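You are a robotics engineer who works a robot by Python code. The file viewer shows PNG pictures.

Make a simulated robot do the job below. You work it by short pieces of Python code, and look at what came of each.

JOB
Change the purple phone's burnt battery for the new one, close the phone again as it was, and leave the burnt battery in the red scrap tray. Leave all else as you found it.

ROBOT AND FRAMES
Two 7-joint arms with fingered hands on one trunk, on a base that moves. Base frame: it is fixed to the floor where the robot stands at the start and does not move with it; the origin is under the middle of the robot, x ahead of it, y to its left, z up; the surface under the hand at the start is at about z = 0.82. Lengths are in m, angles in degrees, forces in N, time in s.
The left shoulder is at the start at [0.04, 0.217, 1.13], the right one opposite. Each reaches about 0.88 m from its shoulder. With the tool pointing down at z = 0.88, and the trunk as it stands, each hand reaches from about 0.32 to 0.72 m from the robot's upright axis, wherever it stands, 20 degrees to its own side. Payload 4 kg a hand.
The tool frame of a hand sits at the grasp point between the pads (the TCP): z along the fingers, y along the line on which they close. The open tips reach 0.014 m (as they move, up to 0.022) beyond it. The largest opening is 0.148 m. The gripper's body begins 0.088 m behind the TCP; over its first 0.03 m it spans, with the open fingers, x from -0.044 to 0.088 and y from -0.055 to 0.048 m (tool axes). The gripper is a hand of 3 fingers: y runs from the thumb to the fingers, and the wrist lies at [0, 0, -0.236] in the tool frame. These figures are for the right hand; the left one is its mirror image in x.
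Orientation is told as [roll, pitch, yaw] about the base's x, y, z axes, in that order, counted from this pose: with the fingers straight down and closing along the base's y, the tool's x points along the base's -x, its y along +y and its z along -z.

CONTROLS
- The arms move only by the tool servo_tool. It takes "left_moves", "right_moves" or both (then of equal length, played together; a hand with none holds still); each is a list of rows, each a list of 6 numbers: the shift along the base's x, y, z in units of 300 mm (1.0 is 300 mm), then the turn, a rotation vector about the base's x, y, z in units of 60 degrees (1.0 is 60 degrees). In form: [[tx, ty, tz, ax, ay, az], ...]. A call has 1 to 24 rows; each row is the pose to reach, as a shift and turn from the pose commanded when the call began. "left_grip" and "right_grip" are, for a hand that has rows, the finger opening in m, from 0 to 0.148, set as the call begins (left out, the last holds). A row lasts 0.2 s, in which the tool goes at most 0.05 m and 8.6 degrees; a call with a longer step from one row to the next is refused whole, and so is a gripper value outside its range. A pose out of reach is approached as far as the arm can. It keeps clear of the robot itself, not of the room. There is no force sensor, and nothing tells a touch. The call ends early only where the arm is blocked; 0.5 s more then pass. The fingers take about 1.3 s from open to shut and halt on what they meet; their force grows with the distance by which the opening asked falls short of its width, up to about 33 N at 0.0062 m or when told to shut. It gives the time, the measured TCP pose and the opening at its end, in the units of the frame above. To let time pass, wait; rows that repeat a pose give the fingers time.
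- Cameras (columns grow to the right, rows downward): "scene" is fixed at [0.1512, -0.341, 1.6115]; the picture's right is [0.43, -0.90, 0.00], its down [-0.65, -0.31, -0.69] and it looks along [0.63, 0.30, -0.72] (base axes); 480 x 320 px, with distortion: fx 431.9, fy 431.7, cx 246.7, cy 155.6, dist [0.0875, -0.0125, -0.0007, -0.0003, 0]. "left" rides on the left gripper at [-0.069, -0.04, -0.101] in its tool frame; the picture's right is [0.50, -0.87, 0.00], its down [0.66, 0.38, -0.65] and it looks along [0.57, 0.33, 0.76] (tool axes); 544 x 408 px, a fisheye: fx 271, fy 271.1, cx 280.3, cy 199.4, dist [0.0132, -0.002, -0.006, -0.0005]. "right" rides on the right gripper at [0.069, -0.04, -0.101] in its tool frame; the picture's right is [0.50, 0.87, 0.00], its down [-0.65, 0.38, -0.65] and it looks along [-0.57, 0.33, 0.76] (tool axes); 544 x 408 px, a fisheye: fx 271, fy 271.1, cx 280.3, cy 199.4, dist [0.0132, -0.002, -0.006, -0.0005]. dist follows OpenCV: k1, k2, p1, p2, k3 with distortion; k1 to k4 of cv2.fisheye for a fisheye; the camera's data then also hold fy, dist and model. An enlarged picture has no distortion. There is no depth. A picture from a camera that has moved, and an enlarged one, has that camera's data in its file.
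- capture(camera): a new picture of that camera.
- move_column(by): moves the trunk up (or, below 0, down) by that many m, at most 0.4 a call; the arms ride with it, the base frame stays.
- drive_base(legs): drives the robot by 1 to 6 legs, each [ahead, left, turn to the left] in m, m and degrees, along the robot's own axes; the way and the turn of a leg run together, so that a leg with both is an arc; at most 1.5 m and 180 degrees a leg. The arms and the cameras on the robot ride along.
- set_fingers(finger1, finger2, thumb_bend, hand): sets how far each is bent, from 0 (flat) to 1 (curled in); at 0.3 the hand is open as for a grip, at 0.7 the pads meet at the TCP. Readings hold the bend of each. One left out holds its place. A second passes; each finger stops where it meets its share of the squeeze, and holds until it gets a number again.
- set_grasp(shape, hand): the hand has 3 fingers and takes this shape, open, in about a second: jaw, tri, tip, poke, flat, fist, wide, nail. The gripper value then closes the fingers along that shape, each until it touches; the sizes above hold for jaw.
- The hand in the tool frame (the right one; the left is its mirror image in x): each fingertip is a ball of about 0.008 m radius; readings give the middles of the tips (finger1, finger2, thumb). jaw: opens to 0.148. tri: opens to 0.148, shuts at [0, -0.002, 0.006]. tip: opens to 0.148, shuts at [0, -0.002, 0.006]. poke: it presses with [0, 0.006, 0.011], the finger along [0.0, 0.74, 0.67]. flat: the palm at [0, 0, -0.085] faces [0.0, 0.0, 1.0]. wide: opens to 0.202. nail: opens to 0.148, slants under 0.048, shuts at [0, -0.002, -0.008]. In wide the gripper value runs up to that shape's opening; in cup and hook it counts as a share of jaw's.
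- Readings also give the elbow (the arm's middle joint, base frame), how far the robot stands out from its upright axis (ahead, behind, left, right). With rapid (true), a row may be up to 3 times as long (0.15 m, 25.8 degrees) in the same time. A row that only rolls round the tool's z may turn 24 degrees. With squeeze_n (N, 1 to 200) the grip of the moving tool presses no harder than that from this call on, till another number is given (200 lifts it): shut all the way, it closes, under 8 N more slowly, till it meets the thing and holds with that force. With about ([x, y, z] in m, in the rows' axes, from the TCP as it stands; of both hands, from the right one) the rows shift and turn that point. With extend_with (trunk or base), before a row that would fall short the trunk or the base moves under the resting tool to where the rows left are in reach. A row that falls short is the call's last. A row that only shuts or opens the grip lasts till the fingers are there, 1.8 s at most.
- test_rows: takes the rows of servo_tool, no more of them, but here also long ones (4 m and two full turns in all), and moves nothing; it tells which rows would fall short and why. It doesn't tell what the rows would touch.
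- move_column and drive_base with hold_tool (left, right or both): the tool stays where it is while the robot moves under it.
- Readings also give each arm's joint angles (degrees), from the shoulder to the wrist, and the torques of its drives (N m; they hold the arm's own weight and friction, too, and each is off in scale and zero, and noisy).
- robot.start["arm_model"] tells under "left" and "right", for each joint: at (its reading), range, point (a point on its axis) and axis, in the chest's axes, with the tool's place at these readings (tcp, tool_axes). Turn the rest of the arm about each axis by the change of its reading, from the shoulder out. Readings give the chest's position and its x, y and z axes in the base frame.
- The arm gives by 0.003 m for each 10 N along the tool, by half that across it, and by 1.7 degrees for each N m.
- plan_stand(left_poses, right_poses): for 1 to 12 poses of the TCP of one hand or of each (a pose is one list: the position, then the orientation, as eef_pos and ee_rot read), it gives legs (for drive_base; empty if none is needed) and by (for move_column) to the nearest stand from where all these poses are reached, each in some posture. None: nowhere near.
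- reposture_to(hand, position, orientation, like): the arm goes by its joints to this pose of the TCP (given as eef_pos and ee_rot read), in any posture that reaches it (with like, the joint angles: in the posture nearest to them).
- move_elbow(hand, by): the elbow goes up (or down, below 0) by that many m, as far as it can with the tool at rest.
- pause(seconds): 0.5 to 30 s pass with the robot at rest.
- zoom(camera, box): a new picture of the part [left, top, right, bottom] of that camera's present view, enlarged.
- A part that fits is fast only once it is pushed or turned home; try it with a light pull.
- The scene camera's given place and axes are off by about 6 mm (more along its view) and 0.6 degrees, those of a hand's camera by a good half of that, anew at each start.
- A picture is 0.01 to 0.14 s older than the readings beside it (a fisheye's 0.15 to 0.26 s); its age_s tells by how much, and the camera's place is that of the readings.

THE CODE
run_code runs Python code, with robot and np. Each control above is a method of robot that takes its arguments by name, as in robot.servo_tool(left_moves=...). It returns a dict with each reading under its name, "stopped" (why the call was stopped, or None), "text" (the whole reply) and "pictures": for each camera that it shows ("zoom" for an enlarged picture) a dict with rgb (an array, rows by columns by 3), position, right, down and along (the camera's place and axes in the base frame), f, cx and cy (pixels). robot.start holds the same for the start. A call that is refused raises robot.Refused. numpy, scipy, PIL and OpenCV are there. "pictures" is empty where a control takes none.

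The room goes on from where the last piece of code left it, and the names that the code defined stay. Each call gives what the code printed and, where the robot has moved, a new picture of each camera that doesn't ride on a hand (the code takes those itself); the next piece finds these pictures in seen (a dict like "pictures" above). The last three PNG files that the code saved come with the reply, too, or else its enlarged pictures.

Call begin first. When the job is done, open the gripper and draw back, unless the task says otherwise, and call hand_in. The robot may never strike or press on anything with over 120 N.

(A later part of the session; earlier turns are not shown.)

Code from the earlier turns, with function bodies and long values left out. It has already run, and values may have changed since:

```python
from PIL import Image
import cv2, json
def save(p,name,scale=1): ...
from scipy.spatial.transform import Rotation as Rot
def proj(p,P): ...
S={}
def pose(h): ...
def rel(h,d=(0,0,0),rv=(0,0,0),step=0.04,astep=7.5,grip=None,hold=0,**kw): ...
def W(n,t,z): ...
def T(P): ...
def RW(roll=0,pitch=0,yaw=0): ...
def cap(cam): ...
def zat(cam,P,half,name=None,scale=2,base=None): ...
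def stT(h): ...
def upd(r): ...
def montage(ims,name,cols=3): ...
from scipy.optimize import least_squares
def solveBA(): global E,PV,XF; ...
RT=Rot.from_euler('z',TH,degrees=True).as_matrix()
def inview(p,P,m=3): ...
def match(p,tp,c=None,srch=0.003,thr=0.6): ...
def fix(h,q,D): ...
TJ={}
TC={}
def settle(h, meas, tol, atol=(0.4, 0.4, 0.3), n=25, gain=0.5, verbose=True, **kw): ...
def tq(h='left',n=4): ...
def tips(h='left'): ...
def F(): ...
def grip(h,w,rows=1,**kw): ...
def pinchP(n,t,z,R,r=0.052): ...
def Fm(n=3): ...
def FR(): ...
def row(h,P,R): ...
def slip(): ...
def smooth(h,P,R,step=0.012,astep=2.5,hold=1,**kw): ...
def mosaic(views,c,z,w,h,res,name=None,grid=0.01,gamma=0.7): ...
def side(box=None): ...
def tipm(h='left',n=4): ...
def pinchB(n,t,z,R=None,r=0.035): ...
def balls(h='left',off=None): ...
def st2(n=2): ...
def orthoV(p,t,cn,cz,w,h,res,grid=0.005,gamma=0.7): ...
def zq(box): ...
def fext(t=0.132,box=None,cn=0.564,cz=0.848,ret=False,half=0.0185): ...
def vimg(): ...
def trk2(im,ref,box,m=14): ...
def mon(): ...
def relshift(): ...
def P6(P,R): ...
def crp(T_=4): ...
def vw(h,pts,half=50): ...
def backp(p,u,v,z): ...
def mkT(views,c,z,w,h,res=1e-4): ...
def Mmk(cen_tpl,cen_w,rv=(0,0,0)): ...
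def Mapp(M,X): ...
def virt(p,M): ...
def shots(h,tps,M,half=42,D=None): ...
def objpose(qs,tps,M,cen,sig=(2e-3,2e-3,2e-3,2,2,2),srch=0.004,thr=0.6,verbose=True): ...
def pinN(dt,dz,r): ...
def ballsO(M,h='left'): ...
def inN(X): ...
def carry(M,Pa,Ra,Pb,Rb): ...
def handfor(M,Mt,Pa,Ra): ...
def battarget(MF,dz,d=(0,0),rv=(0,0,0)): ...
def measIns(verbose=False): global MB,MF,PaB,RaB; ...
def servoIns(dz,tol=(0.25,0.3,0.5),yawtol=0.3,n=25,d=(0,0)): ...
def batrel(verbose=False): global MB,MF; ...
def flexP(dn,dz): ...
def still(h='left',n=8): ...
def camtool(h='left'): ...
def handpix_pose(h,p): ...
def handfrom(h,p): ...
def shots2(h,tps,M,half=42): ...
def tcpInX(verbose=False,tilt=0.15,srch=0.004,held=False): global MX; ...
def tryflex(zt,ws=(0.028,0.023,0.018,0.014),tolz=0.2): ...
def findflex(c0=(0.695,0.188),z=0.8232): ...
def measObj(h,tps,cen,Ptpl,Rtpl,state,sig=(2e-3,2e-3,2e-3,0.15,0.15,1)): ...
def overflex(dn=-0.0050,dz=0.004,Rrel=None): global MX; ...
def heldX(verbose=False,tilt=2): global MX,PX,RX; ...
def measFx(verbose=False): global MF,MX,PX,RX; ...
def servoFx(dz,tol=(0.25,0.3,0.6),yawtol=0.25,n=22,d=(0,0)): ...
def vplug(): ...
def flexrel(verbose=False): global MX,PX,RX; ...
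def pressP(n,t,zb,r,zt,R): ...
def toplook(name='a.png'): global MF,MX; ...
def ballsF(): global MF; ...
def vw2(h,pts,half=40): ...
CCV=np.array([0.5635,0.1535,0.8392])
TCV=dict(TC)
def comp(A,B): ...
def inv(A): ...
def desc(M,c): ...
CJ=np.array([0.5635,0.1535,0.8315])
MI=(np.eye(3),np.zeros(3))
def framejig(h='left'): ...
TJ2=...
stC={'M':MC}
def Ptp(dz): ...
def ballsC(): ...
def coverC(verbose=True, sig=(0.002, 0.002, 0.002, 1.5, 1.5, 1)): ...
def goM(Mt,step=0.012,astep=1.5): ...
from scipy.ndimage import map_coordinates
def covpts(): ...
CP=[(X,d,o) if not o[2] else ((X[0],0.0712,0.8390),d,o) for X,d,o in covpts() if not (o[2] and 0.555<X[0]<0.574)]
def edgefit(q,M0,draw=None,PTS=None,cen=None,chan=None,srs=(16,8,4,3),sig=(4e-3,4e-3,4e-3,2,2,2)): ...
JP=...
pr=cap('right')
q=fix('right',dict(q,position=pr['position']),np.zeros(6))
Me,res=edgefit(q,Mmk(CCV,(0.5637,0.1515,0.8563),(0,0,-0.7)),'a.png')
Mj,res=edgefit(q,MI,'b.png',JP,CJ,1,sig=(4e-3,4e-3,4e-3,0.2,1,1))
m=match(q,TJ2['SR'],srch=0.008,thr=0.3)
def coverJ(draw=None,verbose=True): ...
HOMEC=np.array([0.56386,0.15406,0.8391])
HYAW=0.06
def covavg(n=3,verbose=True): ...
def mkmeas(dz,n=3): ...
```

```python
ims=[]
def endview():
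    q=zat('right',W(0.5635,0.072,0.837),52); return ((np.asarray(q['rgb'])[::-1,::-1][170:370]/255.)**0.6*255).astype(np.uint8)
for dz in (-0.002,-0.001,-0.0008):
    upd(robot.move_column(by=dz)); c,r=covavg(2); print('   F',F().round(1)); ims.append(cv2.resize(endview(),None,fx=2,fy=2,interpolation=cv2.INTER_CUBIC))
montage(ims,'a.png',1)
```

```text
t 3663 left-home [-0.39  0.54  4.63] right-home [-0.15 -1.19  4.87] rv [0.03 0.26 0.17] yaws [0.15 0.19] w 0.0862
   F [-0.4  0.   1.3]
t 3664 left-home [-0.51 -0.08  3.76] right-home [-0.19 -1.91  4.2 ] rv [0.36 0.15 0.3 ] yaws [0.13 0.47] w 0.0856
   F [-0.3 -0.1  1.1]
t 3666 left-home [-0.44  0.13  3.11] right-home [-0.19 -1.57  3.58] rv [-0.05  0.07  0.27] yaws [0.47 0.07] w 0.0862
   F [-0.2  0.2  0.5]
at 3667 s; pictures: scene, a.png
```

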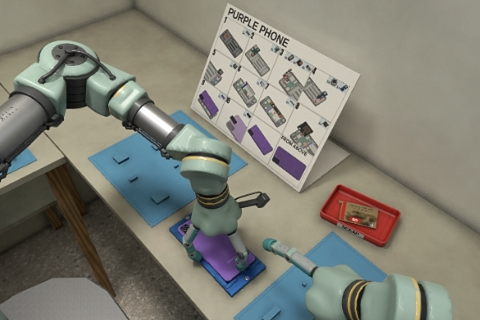

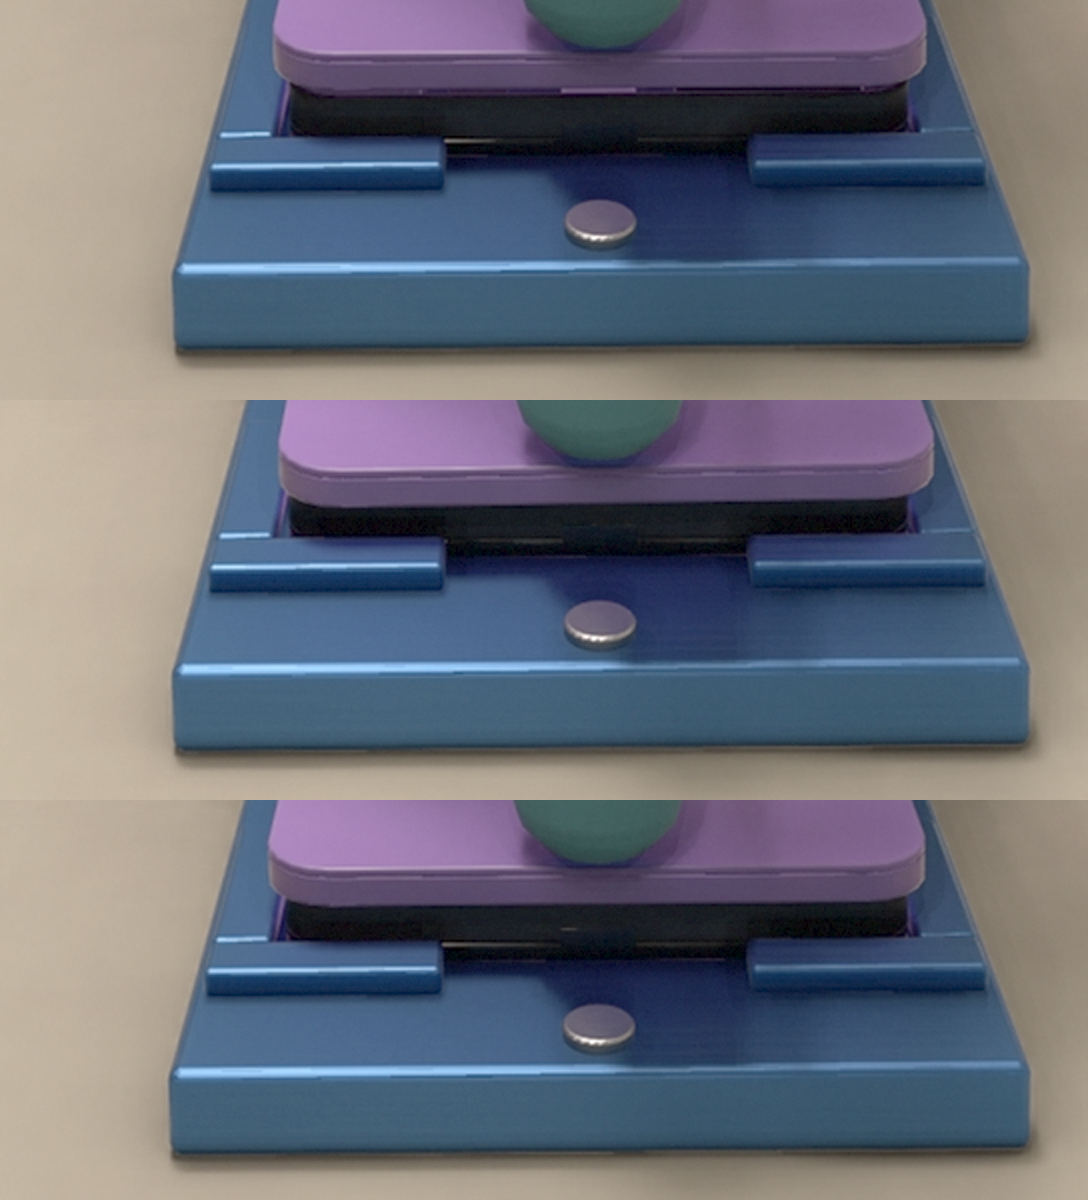

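```python
ims=[]
for dz in (-0.0008,-0.0007):
    upd(robot.move_column(by=dz)); c,r=covavg(2); print('   F',F().round(1),balls()[:,2].round(1)); ims.append(cv2.resize(endview(),None,fx=2,fy=2,interpolation=cv2.INTER_CUBIC))
montage(ims,'a.png',1); coverJ('b.png')
```

```text
t 3668 left-home [-0.66  0.2   3.  ] right-home [-0.53 -1.63  3.2 ] rv [ 0.39 -0.06  0.11] yaws [0.13 0.1 ] w 0.0861
   F [-0.3 -0.1 -0.1] [841.1 839.3 849.6]
t 3670 left-home [-0.83  0.28  2.44] right-home [-0.5  -1.64  2.89] rv [0.11 0.09 0.18] yaws [0.19 0.17] w 0.0862
   F [ 0.7 -0.1 -3.1] [840.8 839.5 849.5]
t 3669.9 right [563.35 152.47 842.01] [0.15 0.12 0.16] res 0.14 0.09 | left [563.01 154.35 841.49] [0.13 0.11 0.17] 4 2
at 3670 s; pictures: scene, a.png, b.png
```

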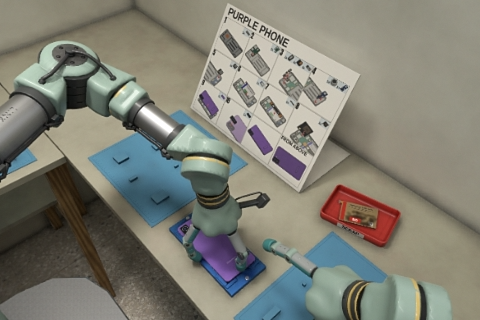

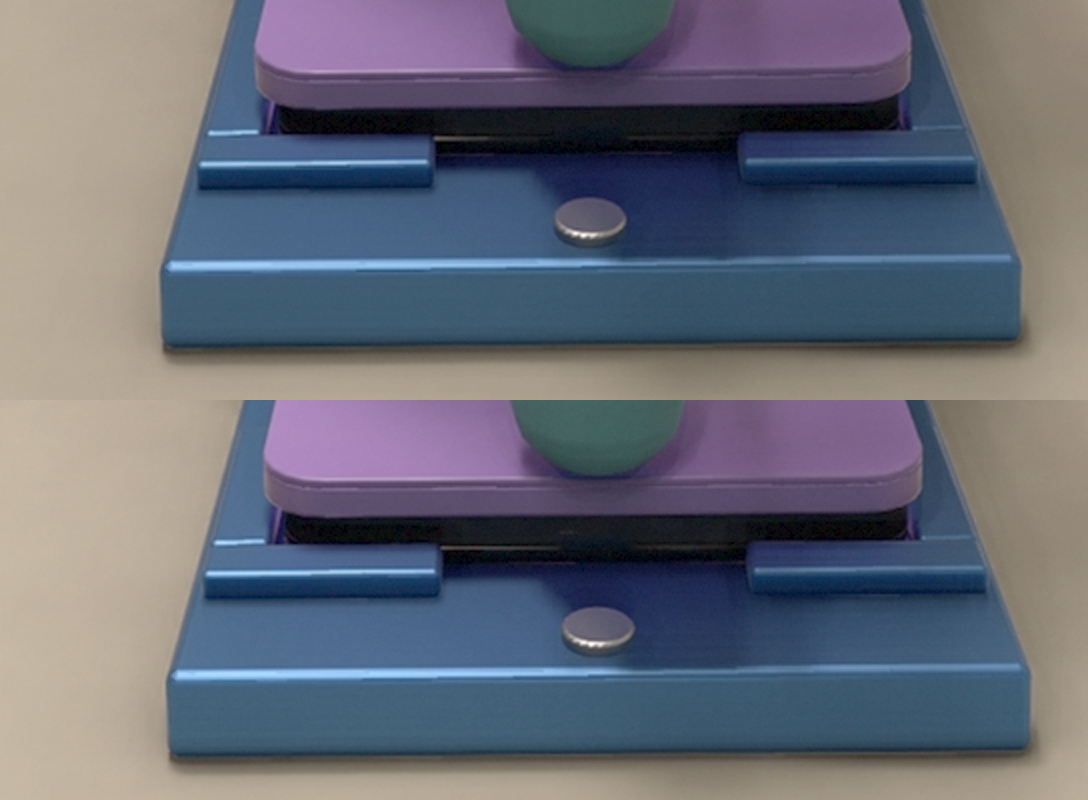

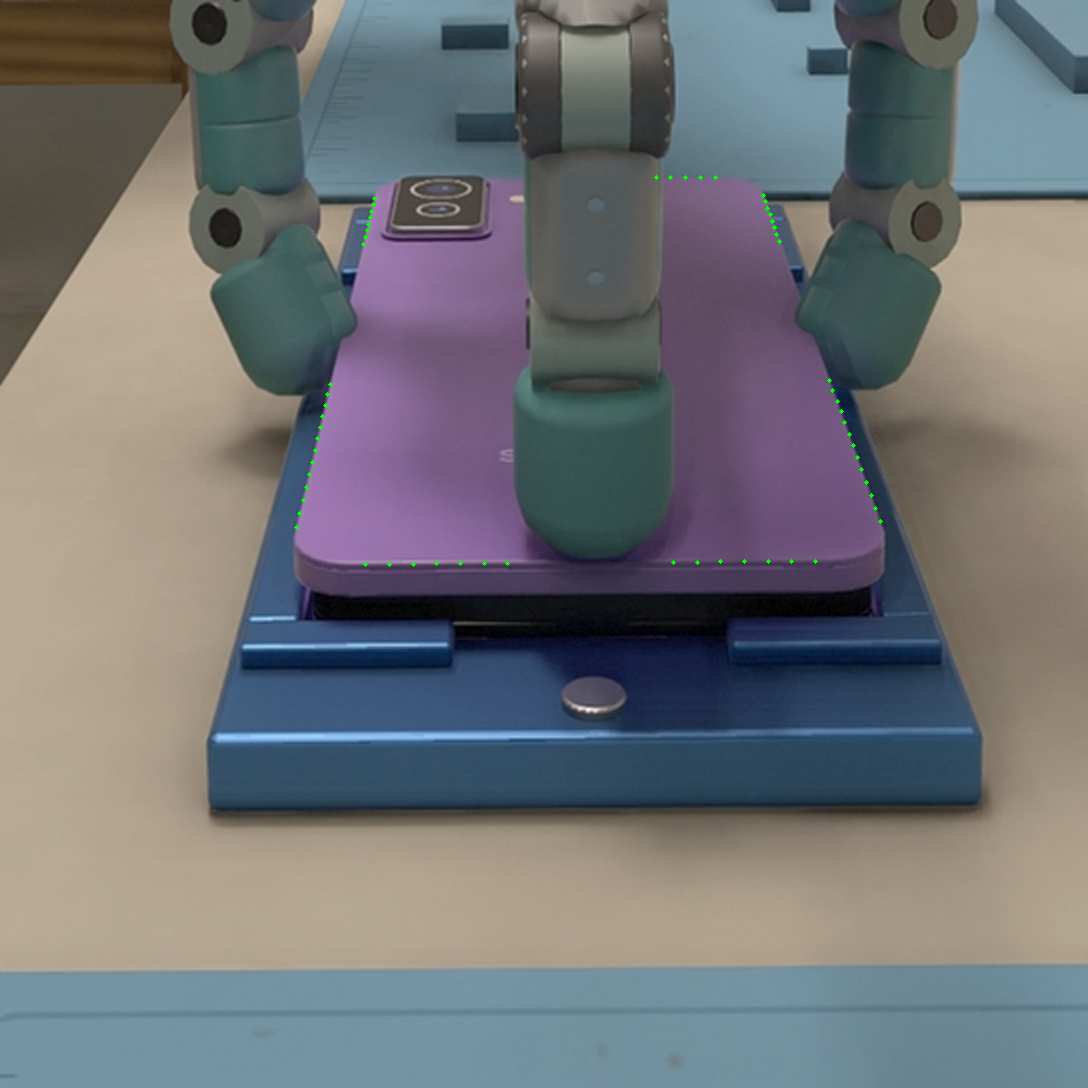

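```python
ims=[]
for w in (0.091,0.098,0.108):
    grip('left',w,2); upd(robot.pause(seconds=0.5))
    if w>0.095: stC['Mr']=Mmk(CCV,(Mapp(stC['Mr'],CCV)*[1,1,0]+[0,0,0.8402]),(0,0,0.1))
    stC['Pread']=pose('left'); coverJ(); print('   F',F().round(1),S['left_grip_width']); ims.append(cv2.resize(endview(),None,fx=2,fy=2,interpolation=cv2.INTER_CUBIC))
montage(ims,'a.png',1); coverJ('b.png')
```

```text
t 3671.8 right [563.78 152.8  841.98] [0.04 0.26 0.37] res 0.13 0.10 | left [563.4  154.71 841.49] [0.01 0.22 0.39] 4 2
   F [ 0.8  1.1 -3.1] 0.0886
t 3674.2 right [564.33 148.9  841.44] [-0.23  0.42  0.08] res 0.29 0.08 | left [563.35 157.49 839.13] [-0.39  0.38 -0.4 ] 4 2
   F [-0.3  0.  -0.2] 0.0988
t 3675.4 right [564.3  155.56 840.71] [-1.17  0.12  0.07] res 0.09 0.11 | left [564.   157.37 840.19] [-1.18  0.12  0.12] 4 1
   F [-0.1 -0.1  0.6] 0.1082
t 3675.4 right [564.28 155.57 840.71] [-1.18  0.05  0.07] res 0.09 0.09 | left [564.01 157.37 840.22] [-1.19  0.06  0.15] 4 1
at 3675 s; pictures: scene, a.png, b.png
```

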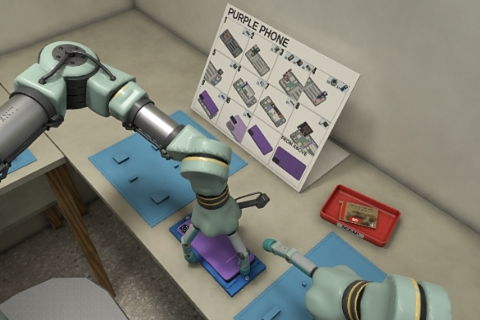

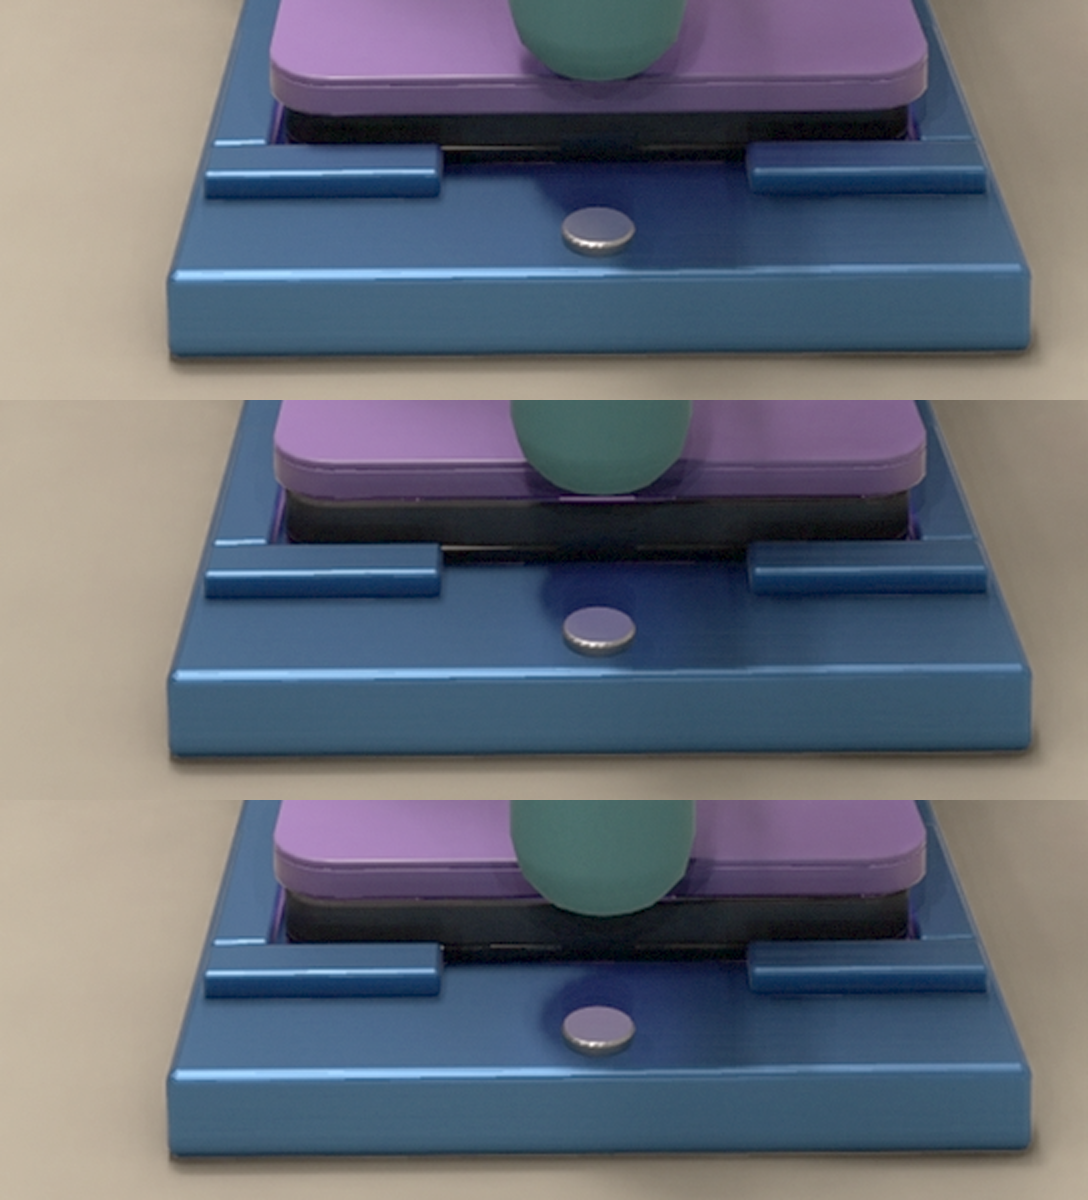

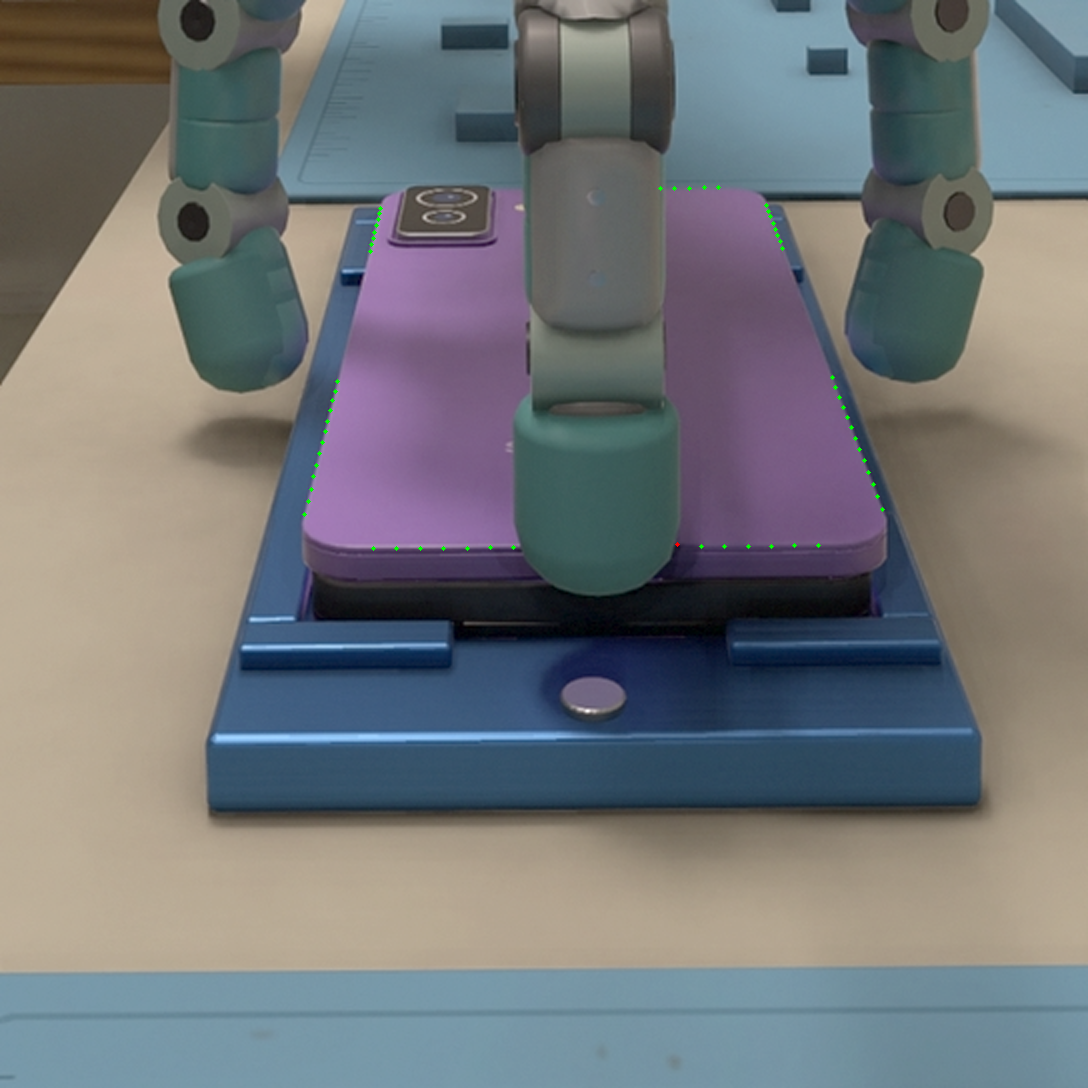

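```python
upd(robot.move_column(by=0.008)); still()
P,R=pose('left'); smooth('left',P+np.array([0,0,0.03]),R,step=0.01); grip('left',0.148,2,squeeze_n=200); still()
th=np.array(S['left_fingertips'])[2]; print(th)
Rp=RW(6,0,0)
def thumbP(n,t,z): return W(n,t,z)-Rp@th
P=thumbP(0.5642,0.260,0.875)
print(robot.test_rows(left_moves=[row('left',P,Rp)])['text'][:300])
smooth('left',P,Rp,step=0.02); still()
smooth('left',thumbP(0.5642,0.260,0.850),Rp,step=0.008); still(); stT('left'); t0=tq('left',3).mean(0); st2()
save(cap('left'),'a.png',1.5)
def coverR(draw=None,verbose=True):
    pr=cap('right'); q=zat('right',W(0.5635,0.105,0.840),60,base=pr); q=fix('right',dict(q,position=pr['position']),np.zeros(6))
    Mj,resj=edgefit(q,stC['Mj'],None,JP,CJ,1,sig=(4e-3,4e-3,4e-3,0.1,1,1),srs=(10,6,4,3))
    Me,res=edgefit(q,comp(Mj,stC['Mer']),draw,srs=(12,8,4,3)); Mer=comp(inv(Mj),Me); stC.update(Mer=Mer,q=q)
    if verbose: print('t %.1f'%S['time'],'right',*desc(Mer,CCV),'res %.2f %.2f'%(res,resj))
    return Mer
coverR('b.png')
```

```text
[-0.0002 -0.0813  0.0051]
every row is in reach
left fingertips at the last pose, as now bent (base frame): [[0.732, 0.12, 0.887], [0.6, 0.172, 0.887], [0.621, 0.033, 0.874]]
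left ntz [0.565  0.3401 0.8627] rpyT [ 5.8   0.1  -0.18] w 0.1481 q [100.2, 54.9, -119.9, 109.9, -120.6, 86.1, -60.2] t 3690.6
f1 [636.  381.3 861.3] f2 [494.1 382.  860.3] th [564.9 259.7 849.4] w 148.1 F [-0.2  0.3 -0.3]
t 3693.2 right [564.32 155.72 840.84] [-1.11  0.09  0.05] res 0.05 0.10
at 3693 s; pictures: scene, a.png, b.png
```

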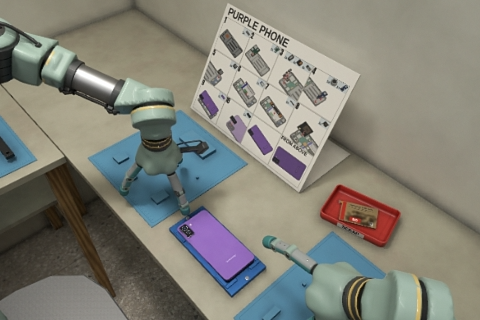

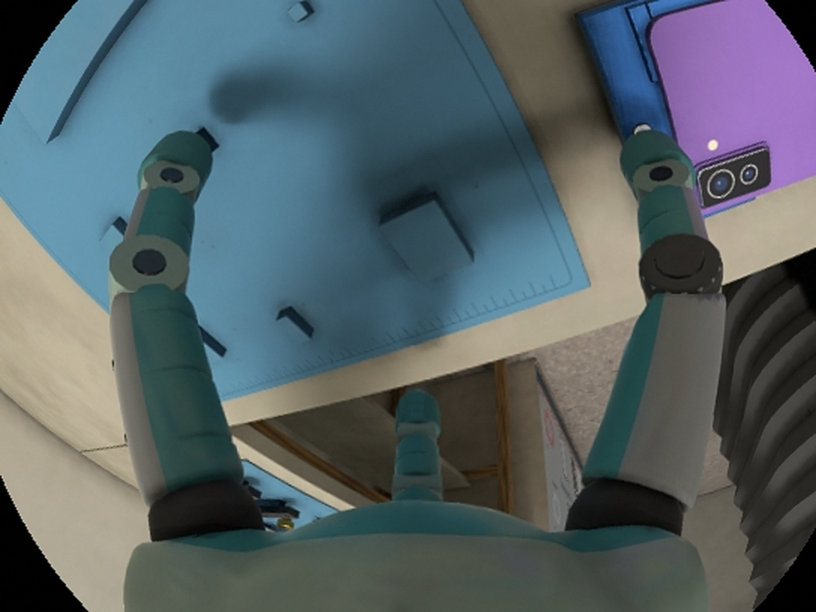

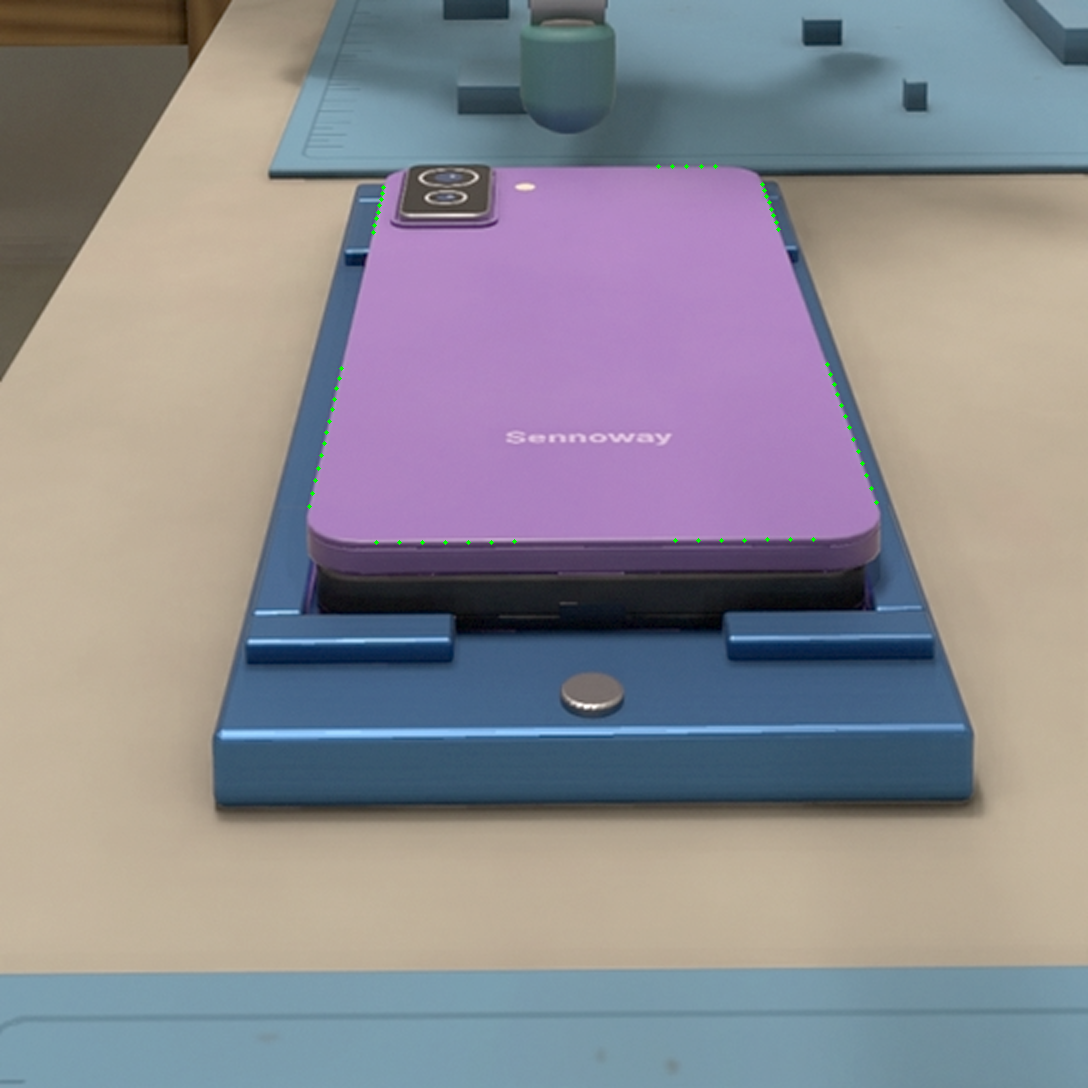

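```python
rel('left',W(0.001,0,0),step=0.003,hold=2); still()
upd(robot.move_column(by=-0.0072)); still(); st2(); coverR()
t0=tq('left',2).mean(0); tc0=Mapp(stC['Mer'],CCV)[1]
for i in range(10):
    rel('left',W(0,-0.0012,0),step=0.0006,hold=2); still('left',3)
    f=Fm(1); b=balls()[2]; Me=coverR(verbose=False); c,r=desc(Me,CCV); print('thumb',b.round(1),'F',f.round(1),'cover',c,r)
    if tc0*1000-c[1]>0.5 or np.hypot(f[0],f[1])>2.5 or abs(f[2])>3.5: break
coverR('b.png'); save(zat('left',W(0.5635,0.24,0.838),60),'a.png',1.5)
```

```text
f1 [636.  379.6 854.7] f2 [494.1 380.3 853.8] th [564.9 258.  842.7] w 148.1 F [ 0.1  0.1 -0.2]
t 3698.7 right [564.33 155.66 840.86] [-1.1   0.05  0.05] res 0.05 0.09
thumb [565.3 257.6 843.3] F [ 0.   0.2 -0.5] cover [564.35 155.64 840.87] [-1.1   0.08  0.04]
thumb [566.1 257.3 843.5] F [ 0.1  0.1 -0.2] cover [564.33 155.65 840.86] [-1.11  0.04  0.05]
thumb [565.3 257.1 844.2] F [-0.   0.2  0. ] cover [564.34 155.59 840.87] [-1.12  0.07  0.04]
thumb [563.6 254.5 842.6] F [ 0.1 -0.1  0.5] cover [564.3  155.55 840.85] [-1.12  0.01  0.06]
thumb [565.  253.3 843.3] F [-0.1 -0.  -0.3] cover [564.32 155.65 840.83] [-1.13  0.06  0.06]
thumb [565.4 254.  843.4] F [-0.1 -0.  -0.2] cover [564.35 155.65 840.85] [-1.11  0.08  0.05]
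thumb [565.4 251.4 843.7] F [-0.   0.1  0.2] cover [564.31 155.64 840.84] [-1.12  0.05  0.06]
thumb [565.2 250.5 842.7] F [ 0.  -0.1  1.3] cover [564.32 155.65 840.86] [-1.11  0.06  0.05]
thumb [566.1 249.9 844.5] F [ 0.  -0.5  0. ] cover [564.32 155.66 840.85] [-1.11  0.03  0.05]
thumb [565.5 248.6 843.2] F [-0.2 -0.1  1.3] cover [564.25 154.39 840.87] [-1.1   0.    0.13]
t 3727.4 right [564.29 154.45 840.86] [-1.11  0.11  0.14] res 0.05 0.09
at 3727 s; pictures: scene, b.png, a.png
```

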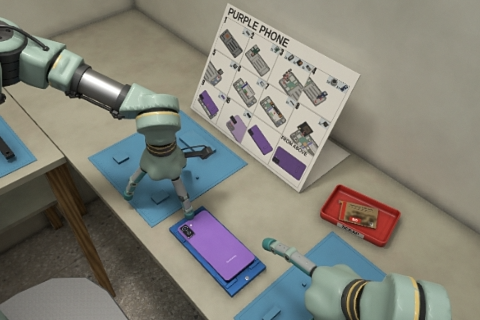

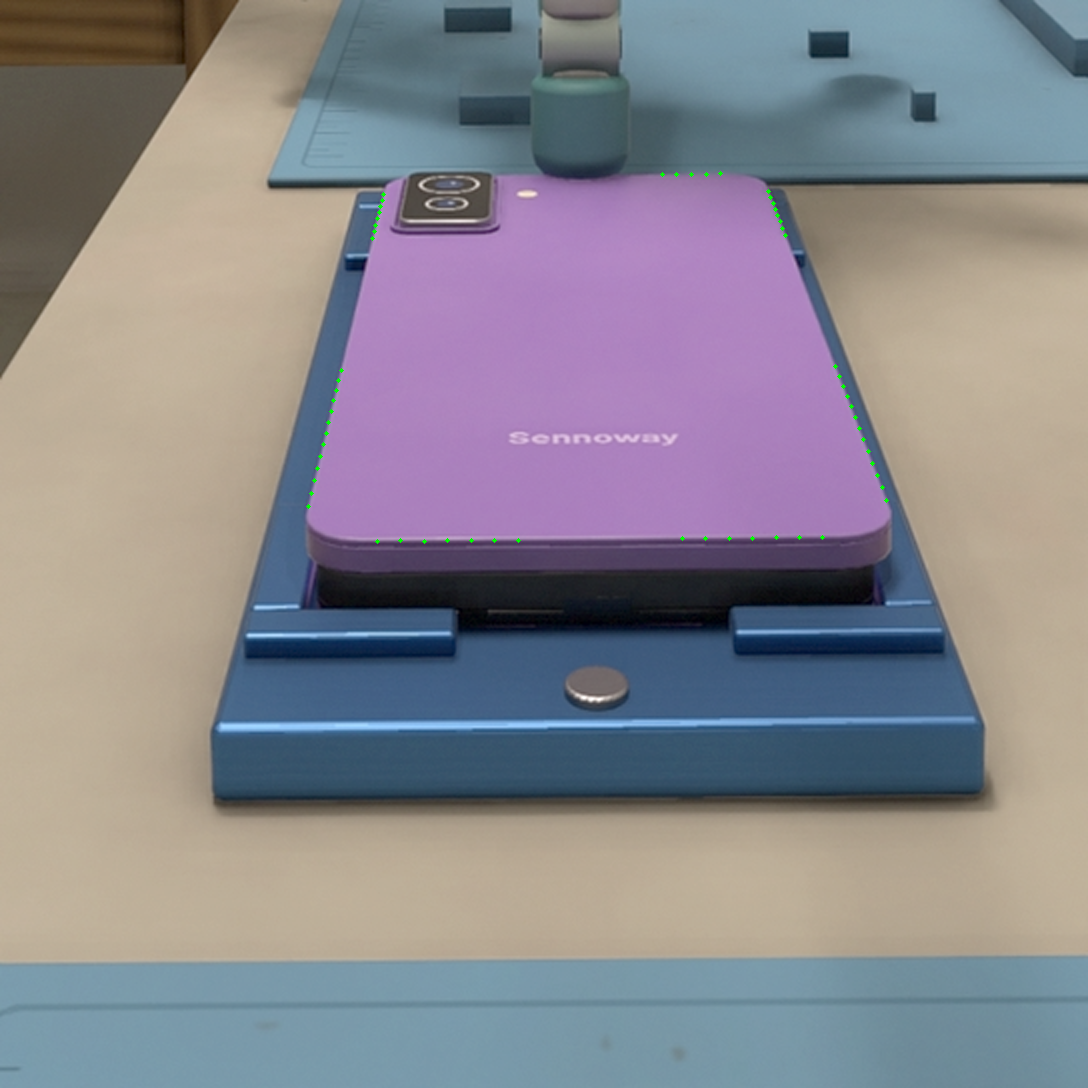

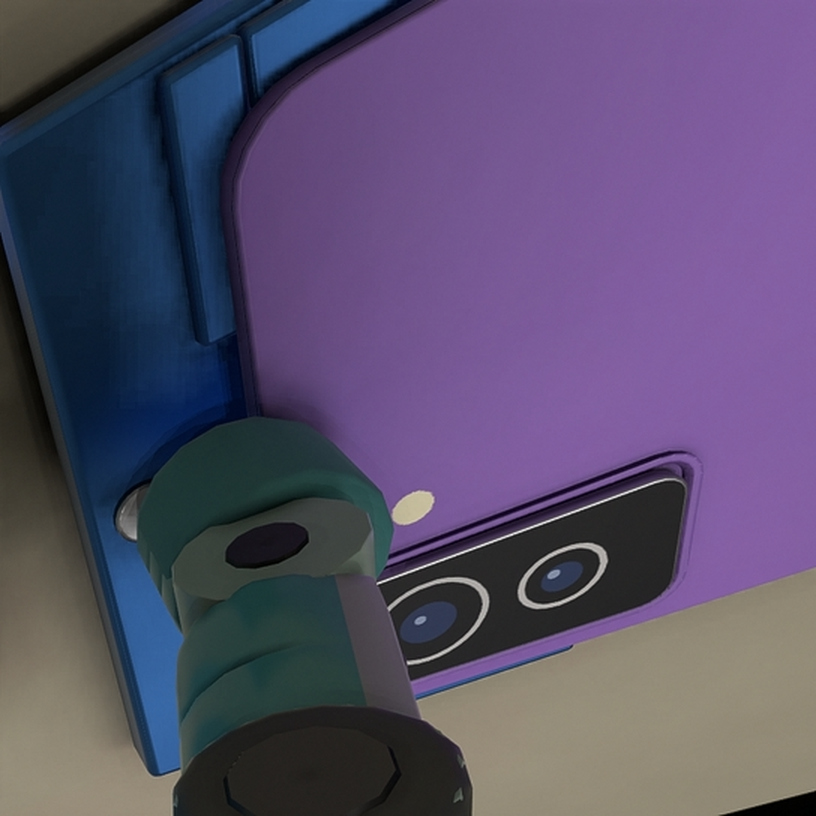

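```python
for i in range(8):
    rel('left',W(0,-0.0008,0),step=0.0004,hold=2); still('left',3)
    f=Fm(1); b=balls()[2]; Me=coverR(verbose=False); c,r=desc(Me,CCV); print('thumb',b.round(1),'F',f.round(1),'cover',c,r)
    if r[0]>-0.5 or np.hypot(f[0],f[1])>2.5 or abs(f[2])>4 or c[1]<151.3: break
coverR('b.png')
```

```text
thumb [565.5 248.6 843.2] F [ 0.1  0.  -0.1] cover [564.33 154.37 840.9 ] [-1.09  0.13  0.12]
thumb [566.1 246.6 843.9] F [ 0.1 -0.   0.2] cover [565.24 156.17 841.2 ] [ 0.15  7.87 -0.16]
t 3732.2 right [565.39 155.42 841.72] [ 0.27  8.85 -0.09] res 0.10 0.08
at 3732 s; pictures: scene, b.png
```

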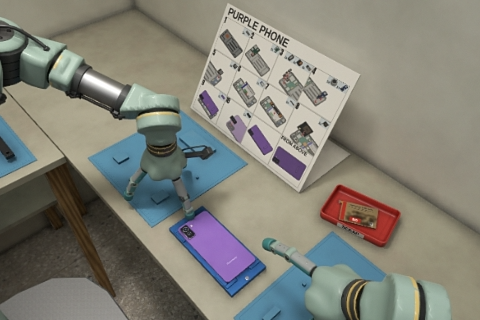

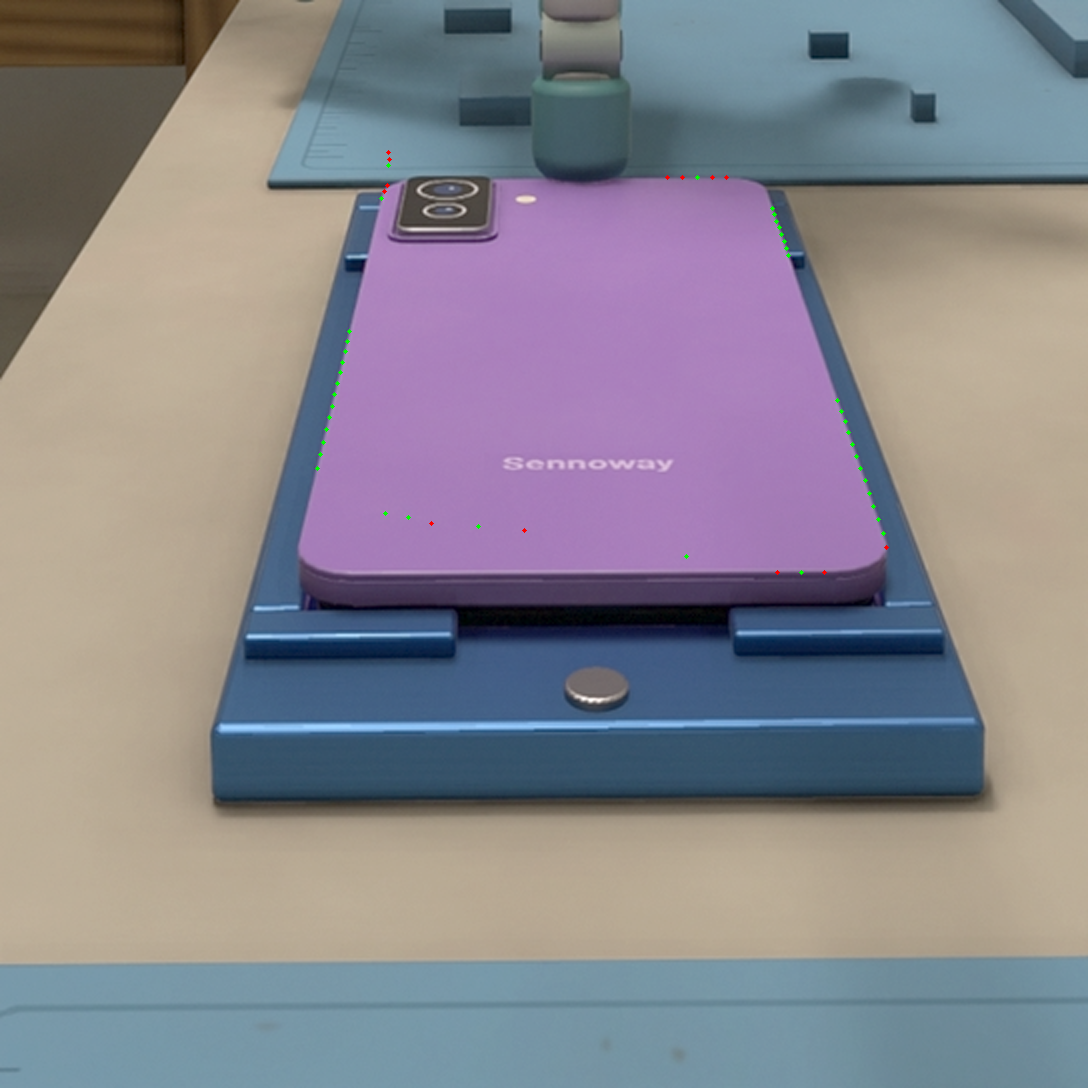

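```python
stC['Mer']=Mmk(CCV,(0.5641,0.1525,0.8395),(0,0,0.05)); coverR()
rel('left',W(0,0.005,0.002),step=0.002,hold=1); P,R=pose('left'); smooth('left',P+np.array([0,0,0.035]),R,step=0.012); still()
coverR()
Rg=RW(-9,0,0)
smooth('left',pinchP(0.5635,0.152,0.900,Rg),Rg,step=0.025,astep=3,left_grip=0.106); still(); stT('left')
def coverTop(name=None):
    p=cap('left'); Xs=[W(*v['c']) for v in TJ.values()]+[W(0.543,0.218,0.84),W(*TC['logo']['c']),W(0.6,0.07,0.8315)]+([W(0.59,0.15,0.838),W(0.535,0.16,0.838),W(0.535,0.08,0.838),W(0.56,0.19,0.838),W(0.595,0.115,0.838)] if name else [])
    qs=[fix('left',dict(zat('left',X,42,base=p),position=p['position']),np.zeros(6)) for X in Xs if inview(p,X,8)]
    MJ,k=objpose(qs,TJ,MI,CJ,sig=(2e-3,2e-3,2e-3,0.05,0.05,0.5))
    M,k=objpose(qs,TCV,comp(MJ,Mmk(CCV,HOMEC,(0,0,0))),CCV,sig=(2e-3,2e-3,2e-3,0.08,0.08,1))
    Mr=comp(inv(MJ),M); print('cover in jig',*desc(Mr,CCV))
    if name: Image.fromarray(mosaic([virt(q,MJ) for q in qs],(0.5635,0.1535),0.8392,0.21,0.10,1.6e-4)).save(name)
    return Mr
coverTop('a.png'); coverR('b.png')
```

```text
t 3732.2 right [563.76 152.41 839.28] [ 0.2   0.12 -0.15] res 0.05 0.08
t 3737.7 right [563.74 152.49 839.22] [ 0.12  0.12 -0.13] res 0.06 0.08
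left ntz [0.5649 0.1277 0.9096] rpyT [-8.6  -0.2  -0.18] w 0.1039 q [96.3, 37.2, -104.3, 113.2, -111.3, 82.9, -39.4] t 3743.4
  obj [('SL', 0.76), ('SR', 0.78)] rms 0.001 cen [564.98 152.42 831.53] rv [-0.    0.   -0.06]
  obj [('flash', 0.95), ('logo', 0.92), ('big', 0.98), ('small', 0.98)] rms 0.005 cen [565.12 153.06 839.16] rv [-0.    0.   -0.13]
cover in jig [563.64 154.14 839.13] [-0.    0.   -0.07]
t 3743.4 right [563.68 152.45 839.11] [ 0.08  0.08 -0.12] res 0.05 0.07
at 3743 s; pictures: scene, a.png, b.png
```

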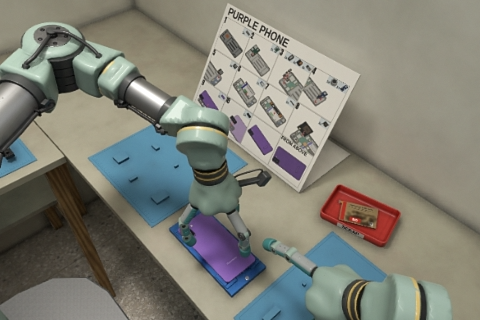

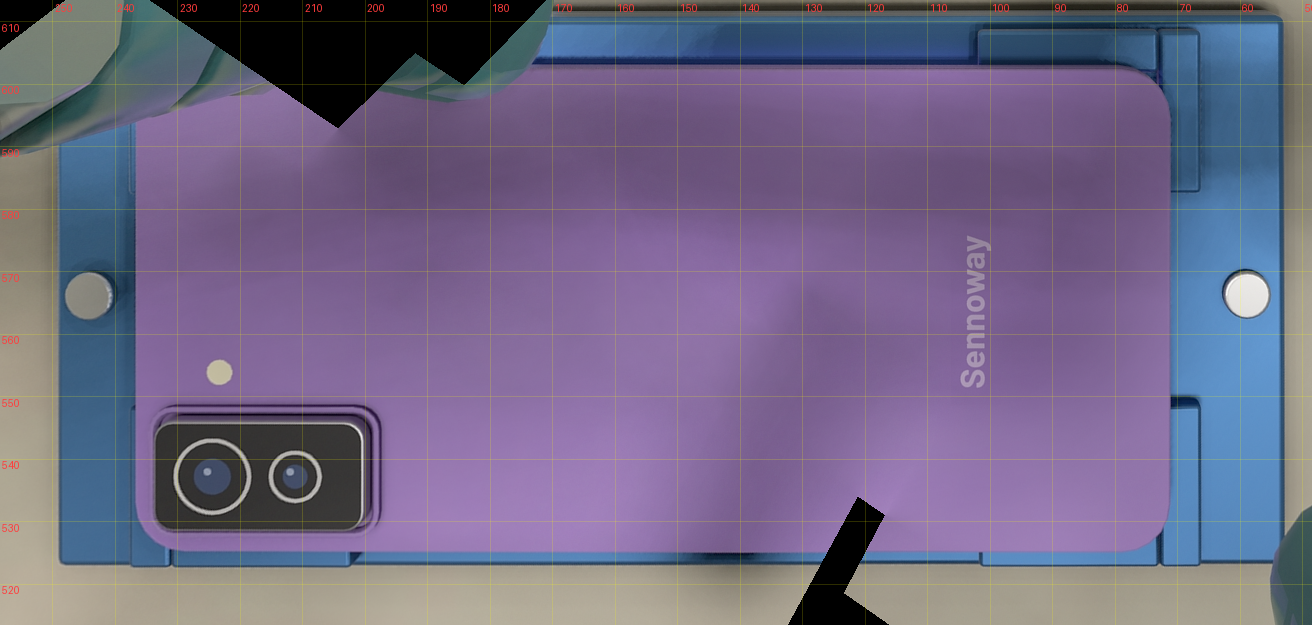

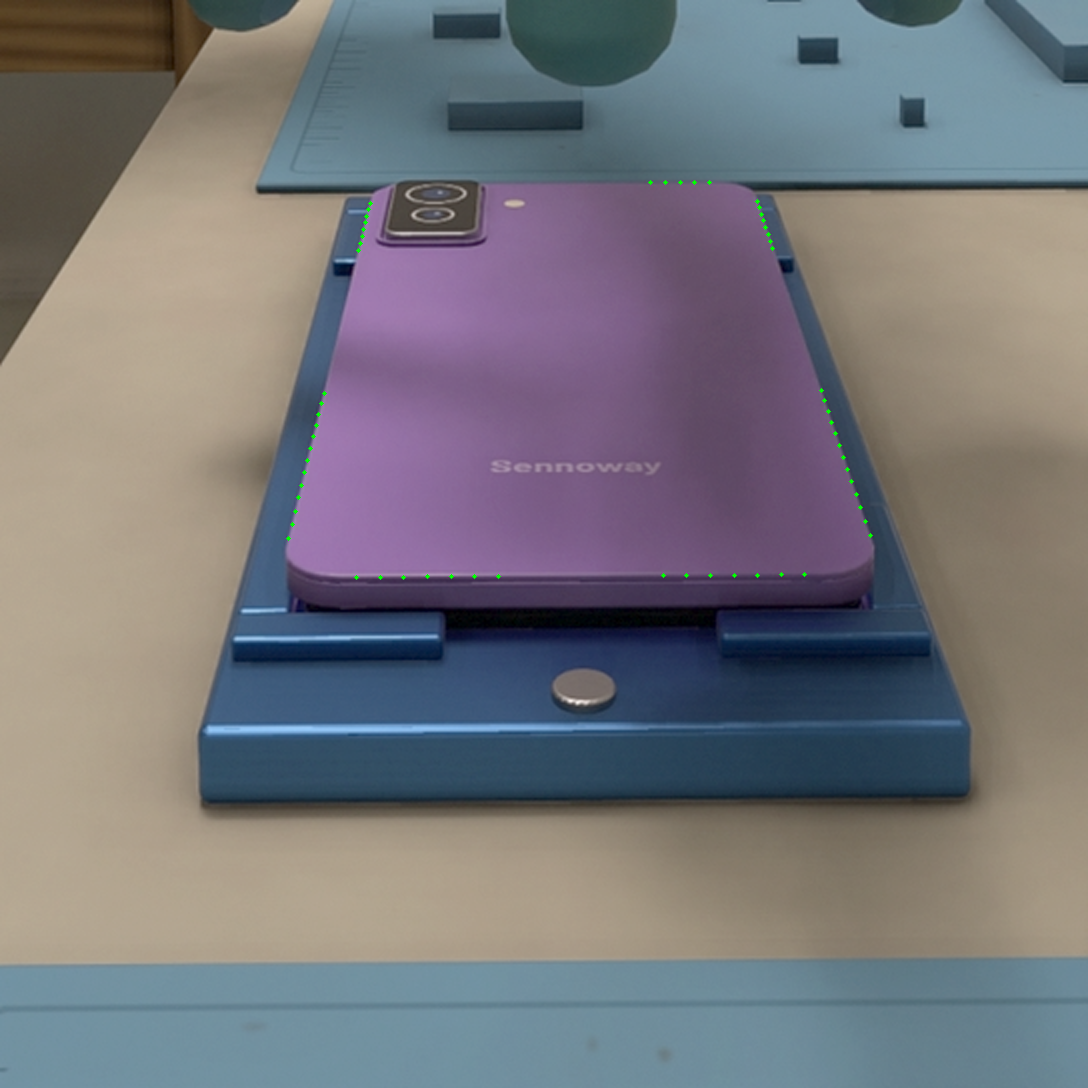

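```python
upd(robot.set_grasp(shape='nail',hand='left')); grip('left',0.034,3,squeeze_n=200); still(); tips('left')
Rz=RW(0,0,0)
smooth('left',W(0.564,0.153,0.870),Rz,step=0.015,astep=3); still()
smooth('left',W(0.564,0.153,0.8445),Rz,step=0.006); still(); stT('left')
t0=tq('left',4).mean(0); tipm()
def pressdown(fmax=14,n=16):
    tot=0
    for i in range(n):
        f=Fm(2); 
        if abs(f[2])>fmax: break
        d=0.001; upd(robot.move_column(by=-d)); tot+=d
        f=Fm(2); print('down %.0f'%(tot*1000),'F',f.round(1),'tips z',balls()[:,2].round(1),'w',S['left_grip_width'],'cover',*desc(coverR(verbose=False),CCV))
        if abs(f[2])>fmax: break
    return tot
tot=pressdown(14); coverR('b.png')
```

```text
nail [[-21.2, 12.7, -8.3], [20.9, 13.4, -7.4], [-0.2, -24.2, -8.0]] r [24.7 24.8 24.2] [0.66, 0.65, 0.54] 0.0344
left ntz [0.5657 0.1523 0.8447] rpyT [0.   0.1  0.12] w 0.0344 q [92.7, 33.8, -111.3, 110.8, -119.4, 83.8, -36.8] t 3755.9
r [24.7 24.8 24.2] zt [-8.3 -7.4 -8. ] w 34.4 P [565.7 152.2 844.7] F [-0.  -0.  -0.2]
down 1 F [ 0.   0.1 -0.6] tips z [852.4 851.5 852.1] w 0.0344 cover [563.84 152.37 839.26] [ 0.19  0.08 -0.27]
down 2 F [ 0.1  0.1 -0.8] tips z [852.8 851.9 852.5] w 0.0344 cover [564.   152.6  839.05] [ 0.11  0.09 -0.45]
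down 3 F [0.  0.1 0.2] tips z [850.3 849.4 850. ] w 0.0344 cover [563.42 152.13 839.32] [0.18 0.4  0.28]
down 4 F [ 0.1  0.2 -0.1] tips z [847.9 847.  847.6] w 0.0344 cover [563.37 152.4  839.29] [0.2  0.44 0.36]
down 5 F [ 0.  -0.1 -0.5] tips z [847.5 846.6 847.2] w 0.0344 cover [563.5  152.26 839.44] [0.28 0.31 0.17]
down 6 F [ 0.  -0.   0.2] tips z [847.4 846.5 847.1] w 0.0344 cover [563.29 152.41 839.26] [0.21 0.36 0.41]
down 7 F [ 0.5  0.1 -1.9] tips z [847.7 847.4 847.4] w 0.0345 cover [563.03 152.09 839.27] [0.14 0.62 0.86]
down 8 F [ 0.4 -0.8 -3.2] tips z [846.4 846.3 846.8] w 0.0338 cover [563.52 152.01 839.29] [0.16 0.28 0.12]
down 9 F [ 0.4 -0.7 -5.4] tips z [846.9 846.2 845.7] w 0.0345 cover [563.89 152.15 839.33] [ 0.14  0.21 -0.06]
down 10 F [ 1.2 -0.5 -7.8] tips z [846.8 846.2 845.6] w 0.0346 cover [563.55 151.95 839.46] [0.21 0.51 0.43]
down 11 F [ 1.6 -1.  -9.2] tips z [847.  846.4 845.9] w 0.0341 cover [563.37 152.09 839.2 ] [0.1  0.54 0.63]
down 12 F [  2.2  -1.  -11.5] tips z [846.4 845.5 845.8] w 0.0344 cover [563.73 152.16 839.23] [0.13 0.27 0.19]
down 13 F [  2.5  -1.6 -14.5] tips z [846.5 845.6 846. ] w 0.0345 cover [563.73 151.76 839.42] [0.16 0.62 0.29]
t 3795.3 right [563.62 151.95 839.34] [0.16 0.62 0.4 ] res 0.35 0.09
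at 3795 s; pictures: scene, b.png
```

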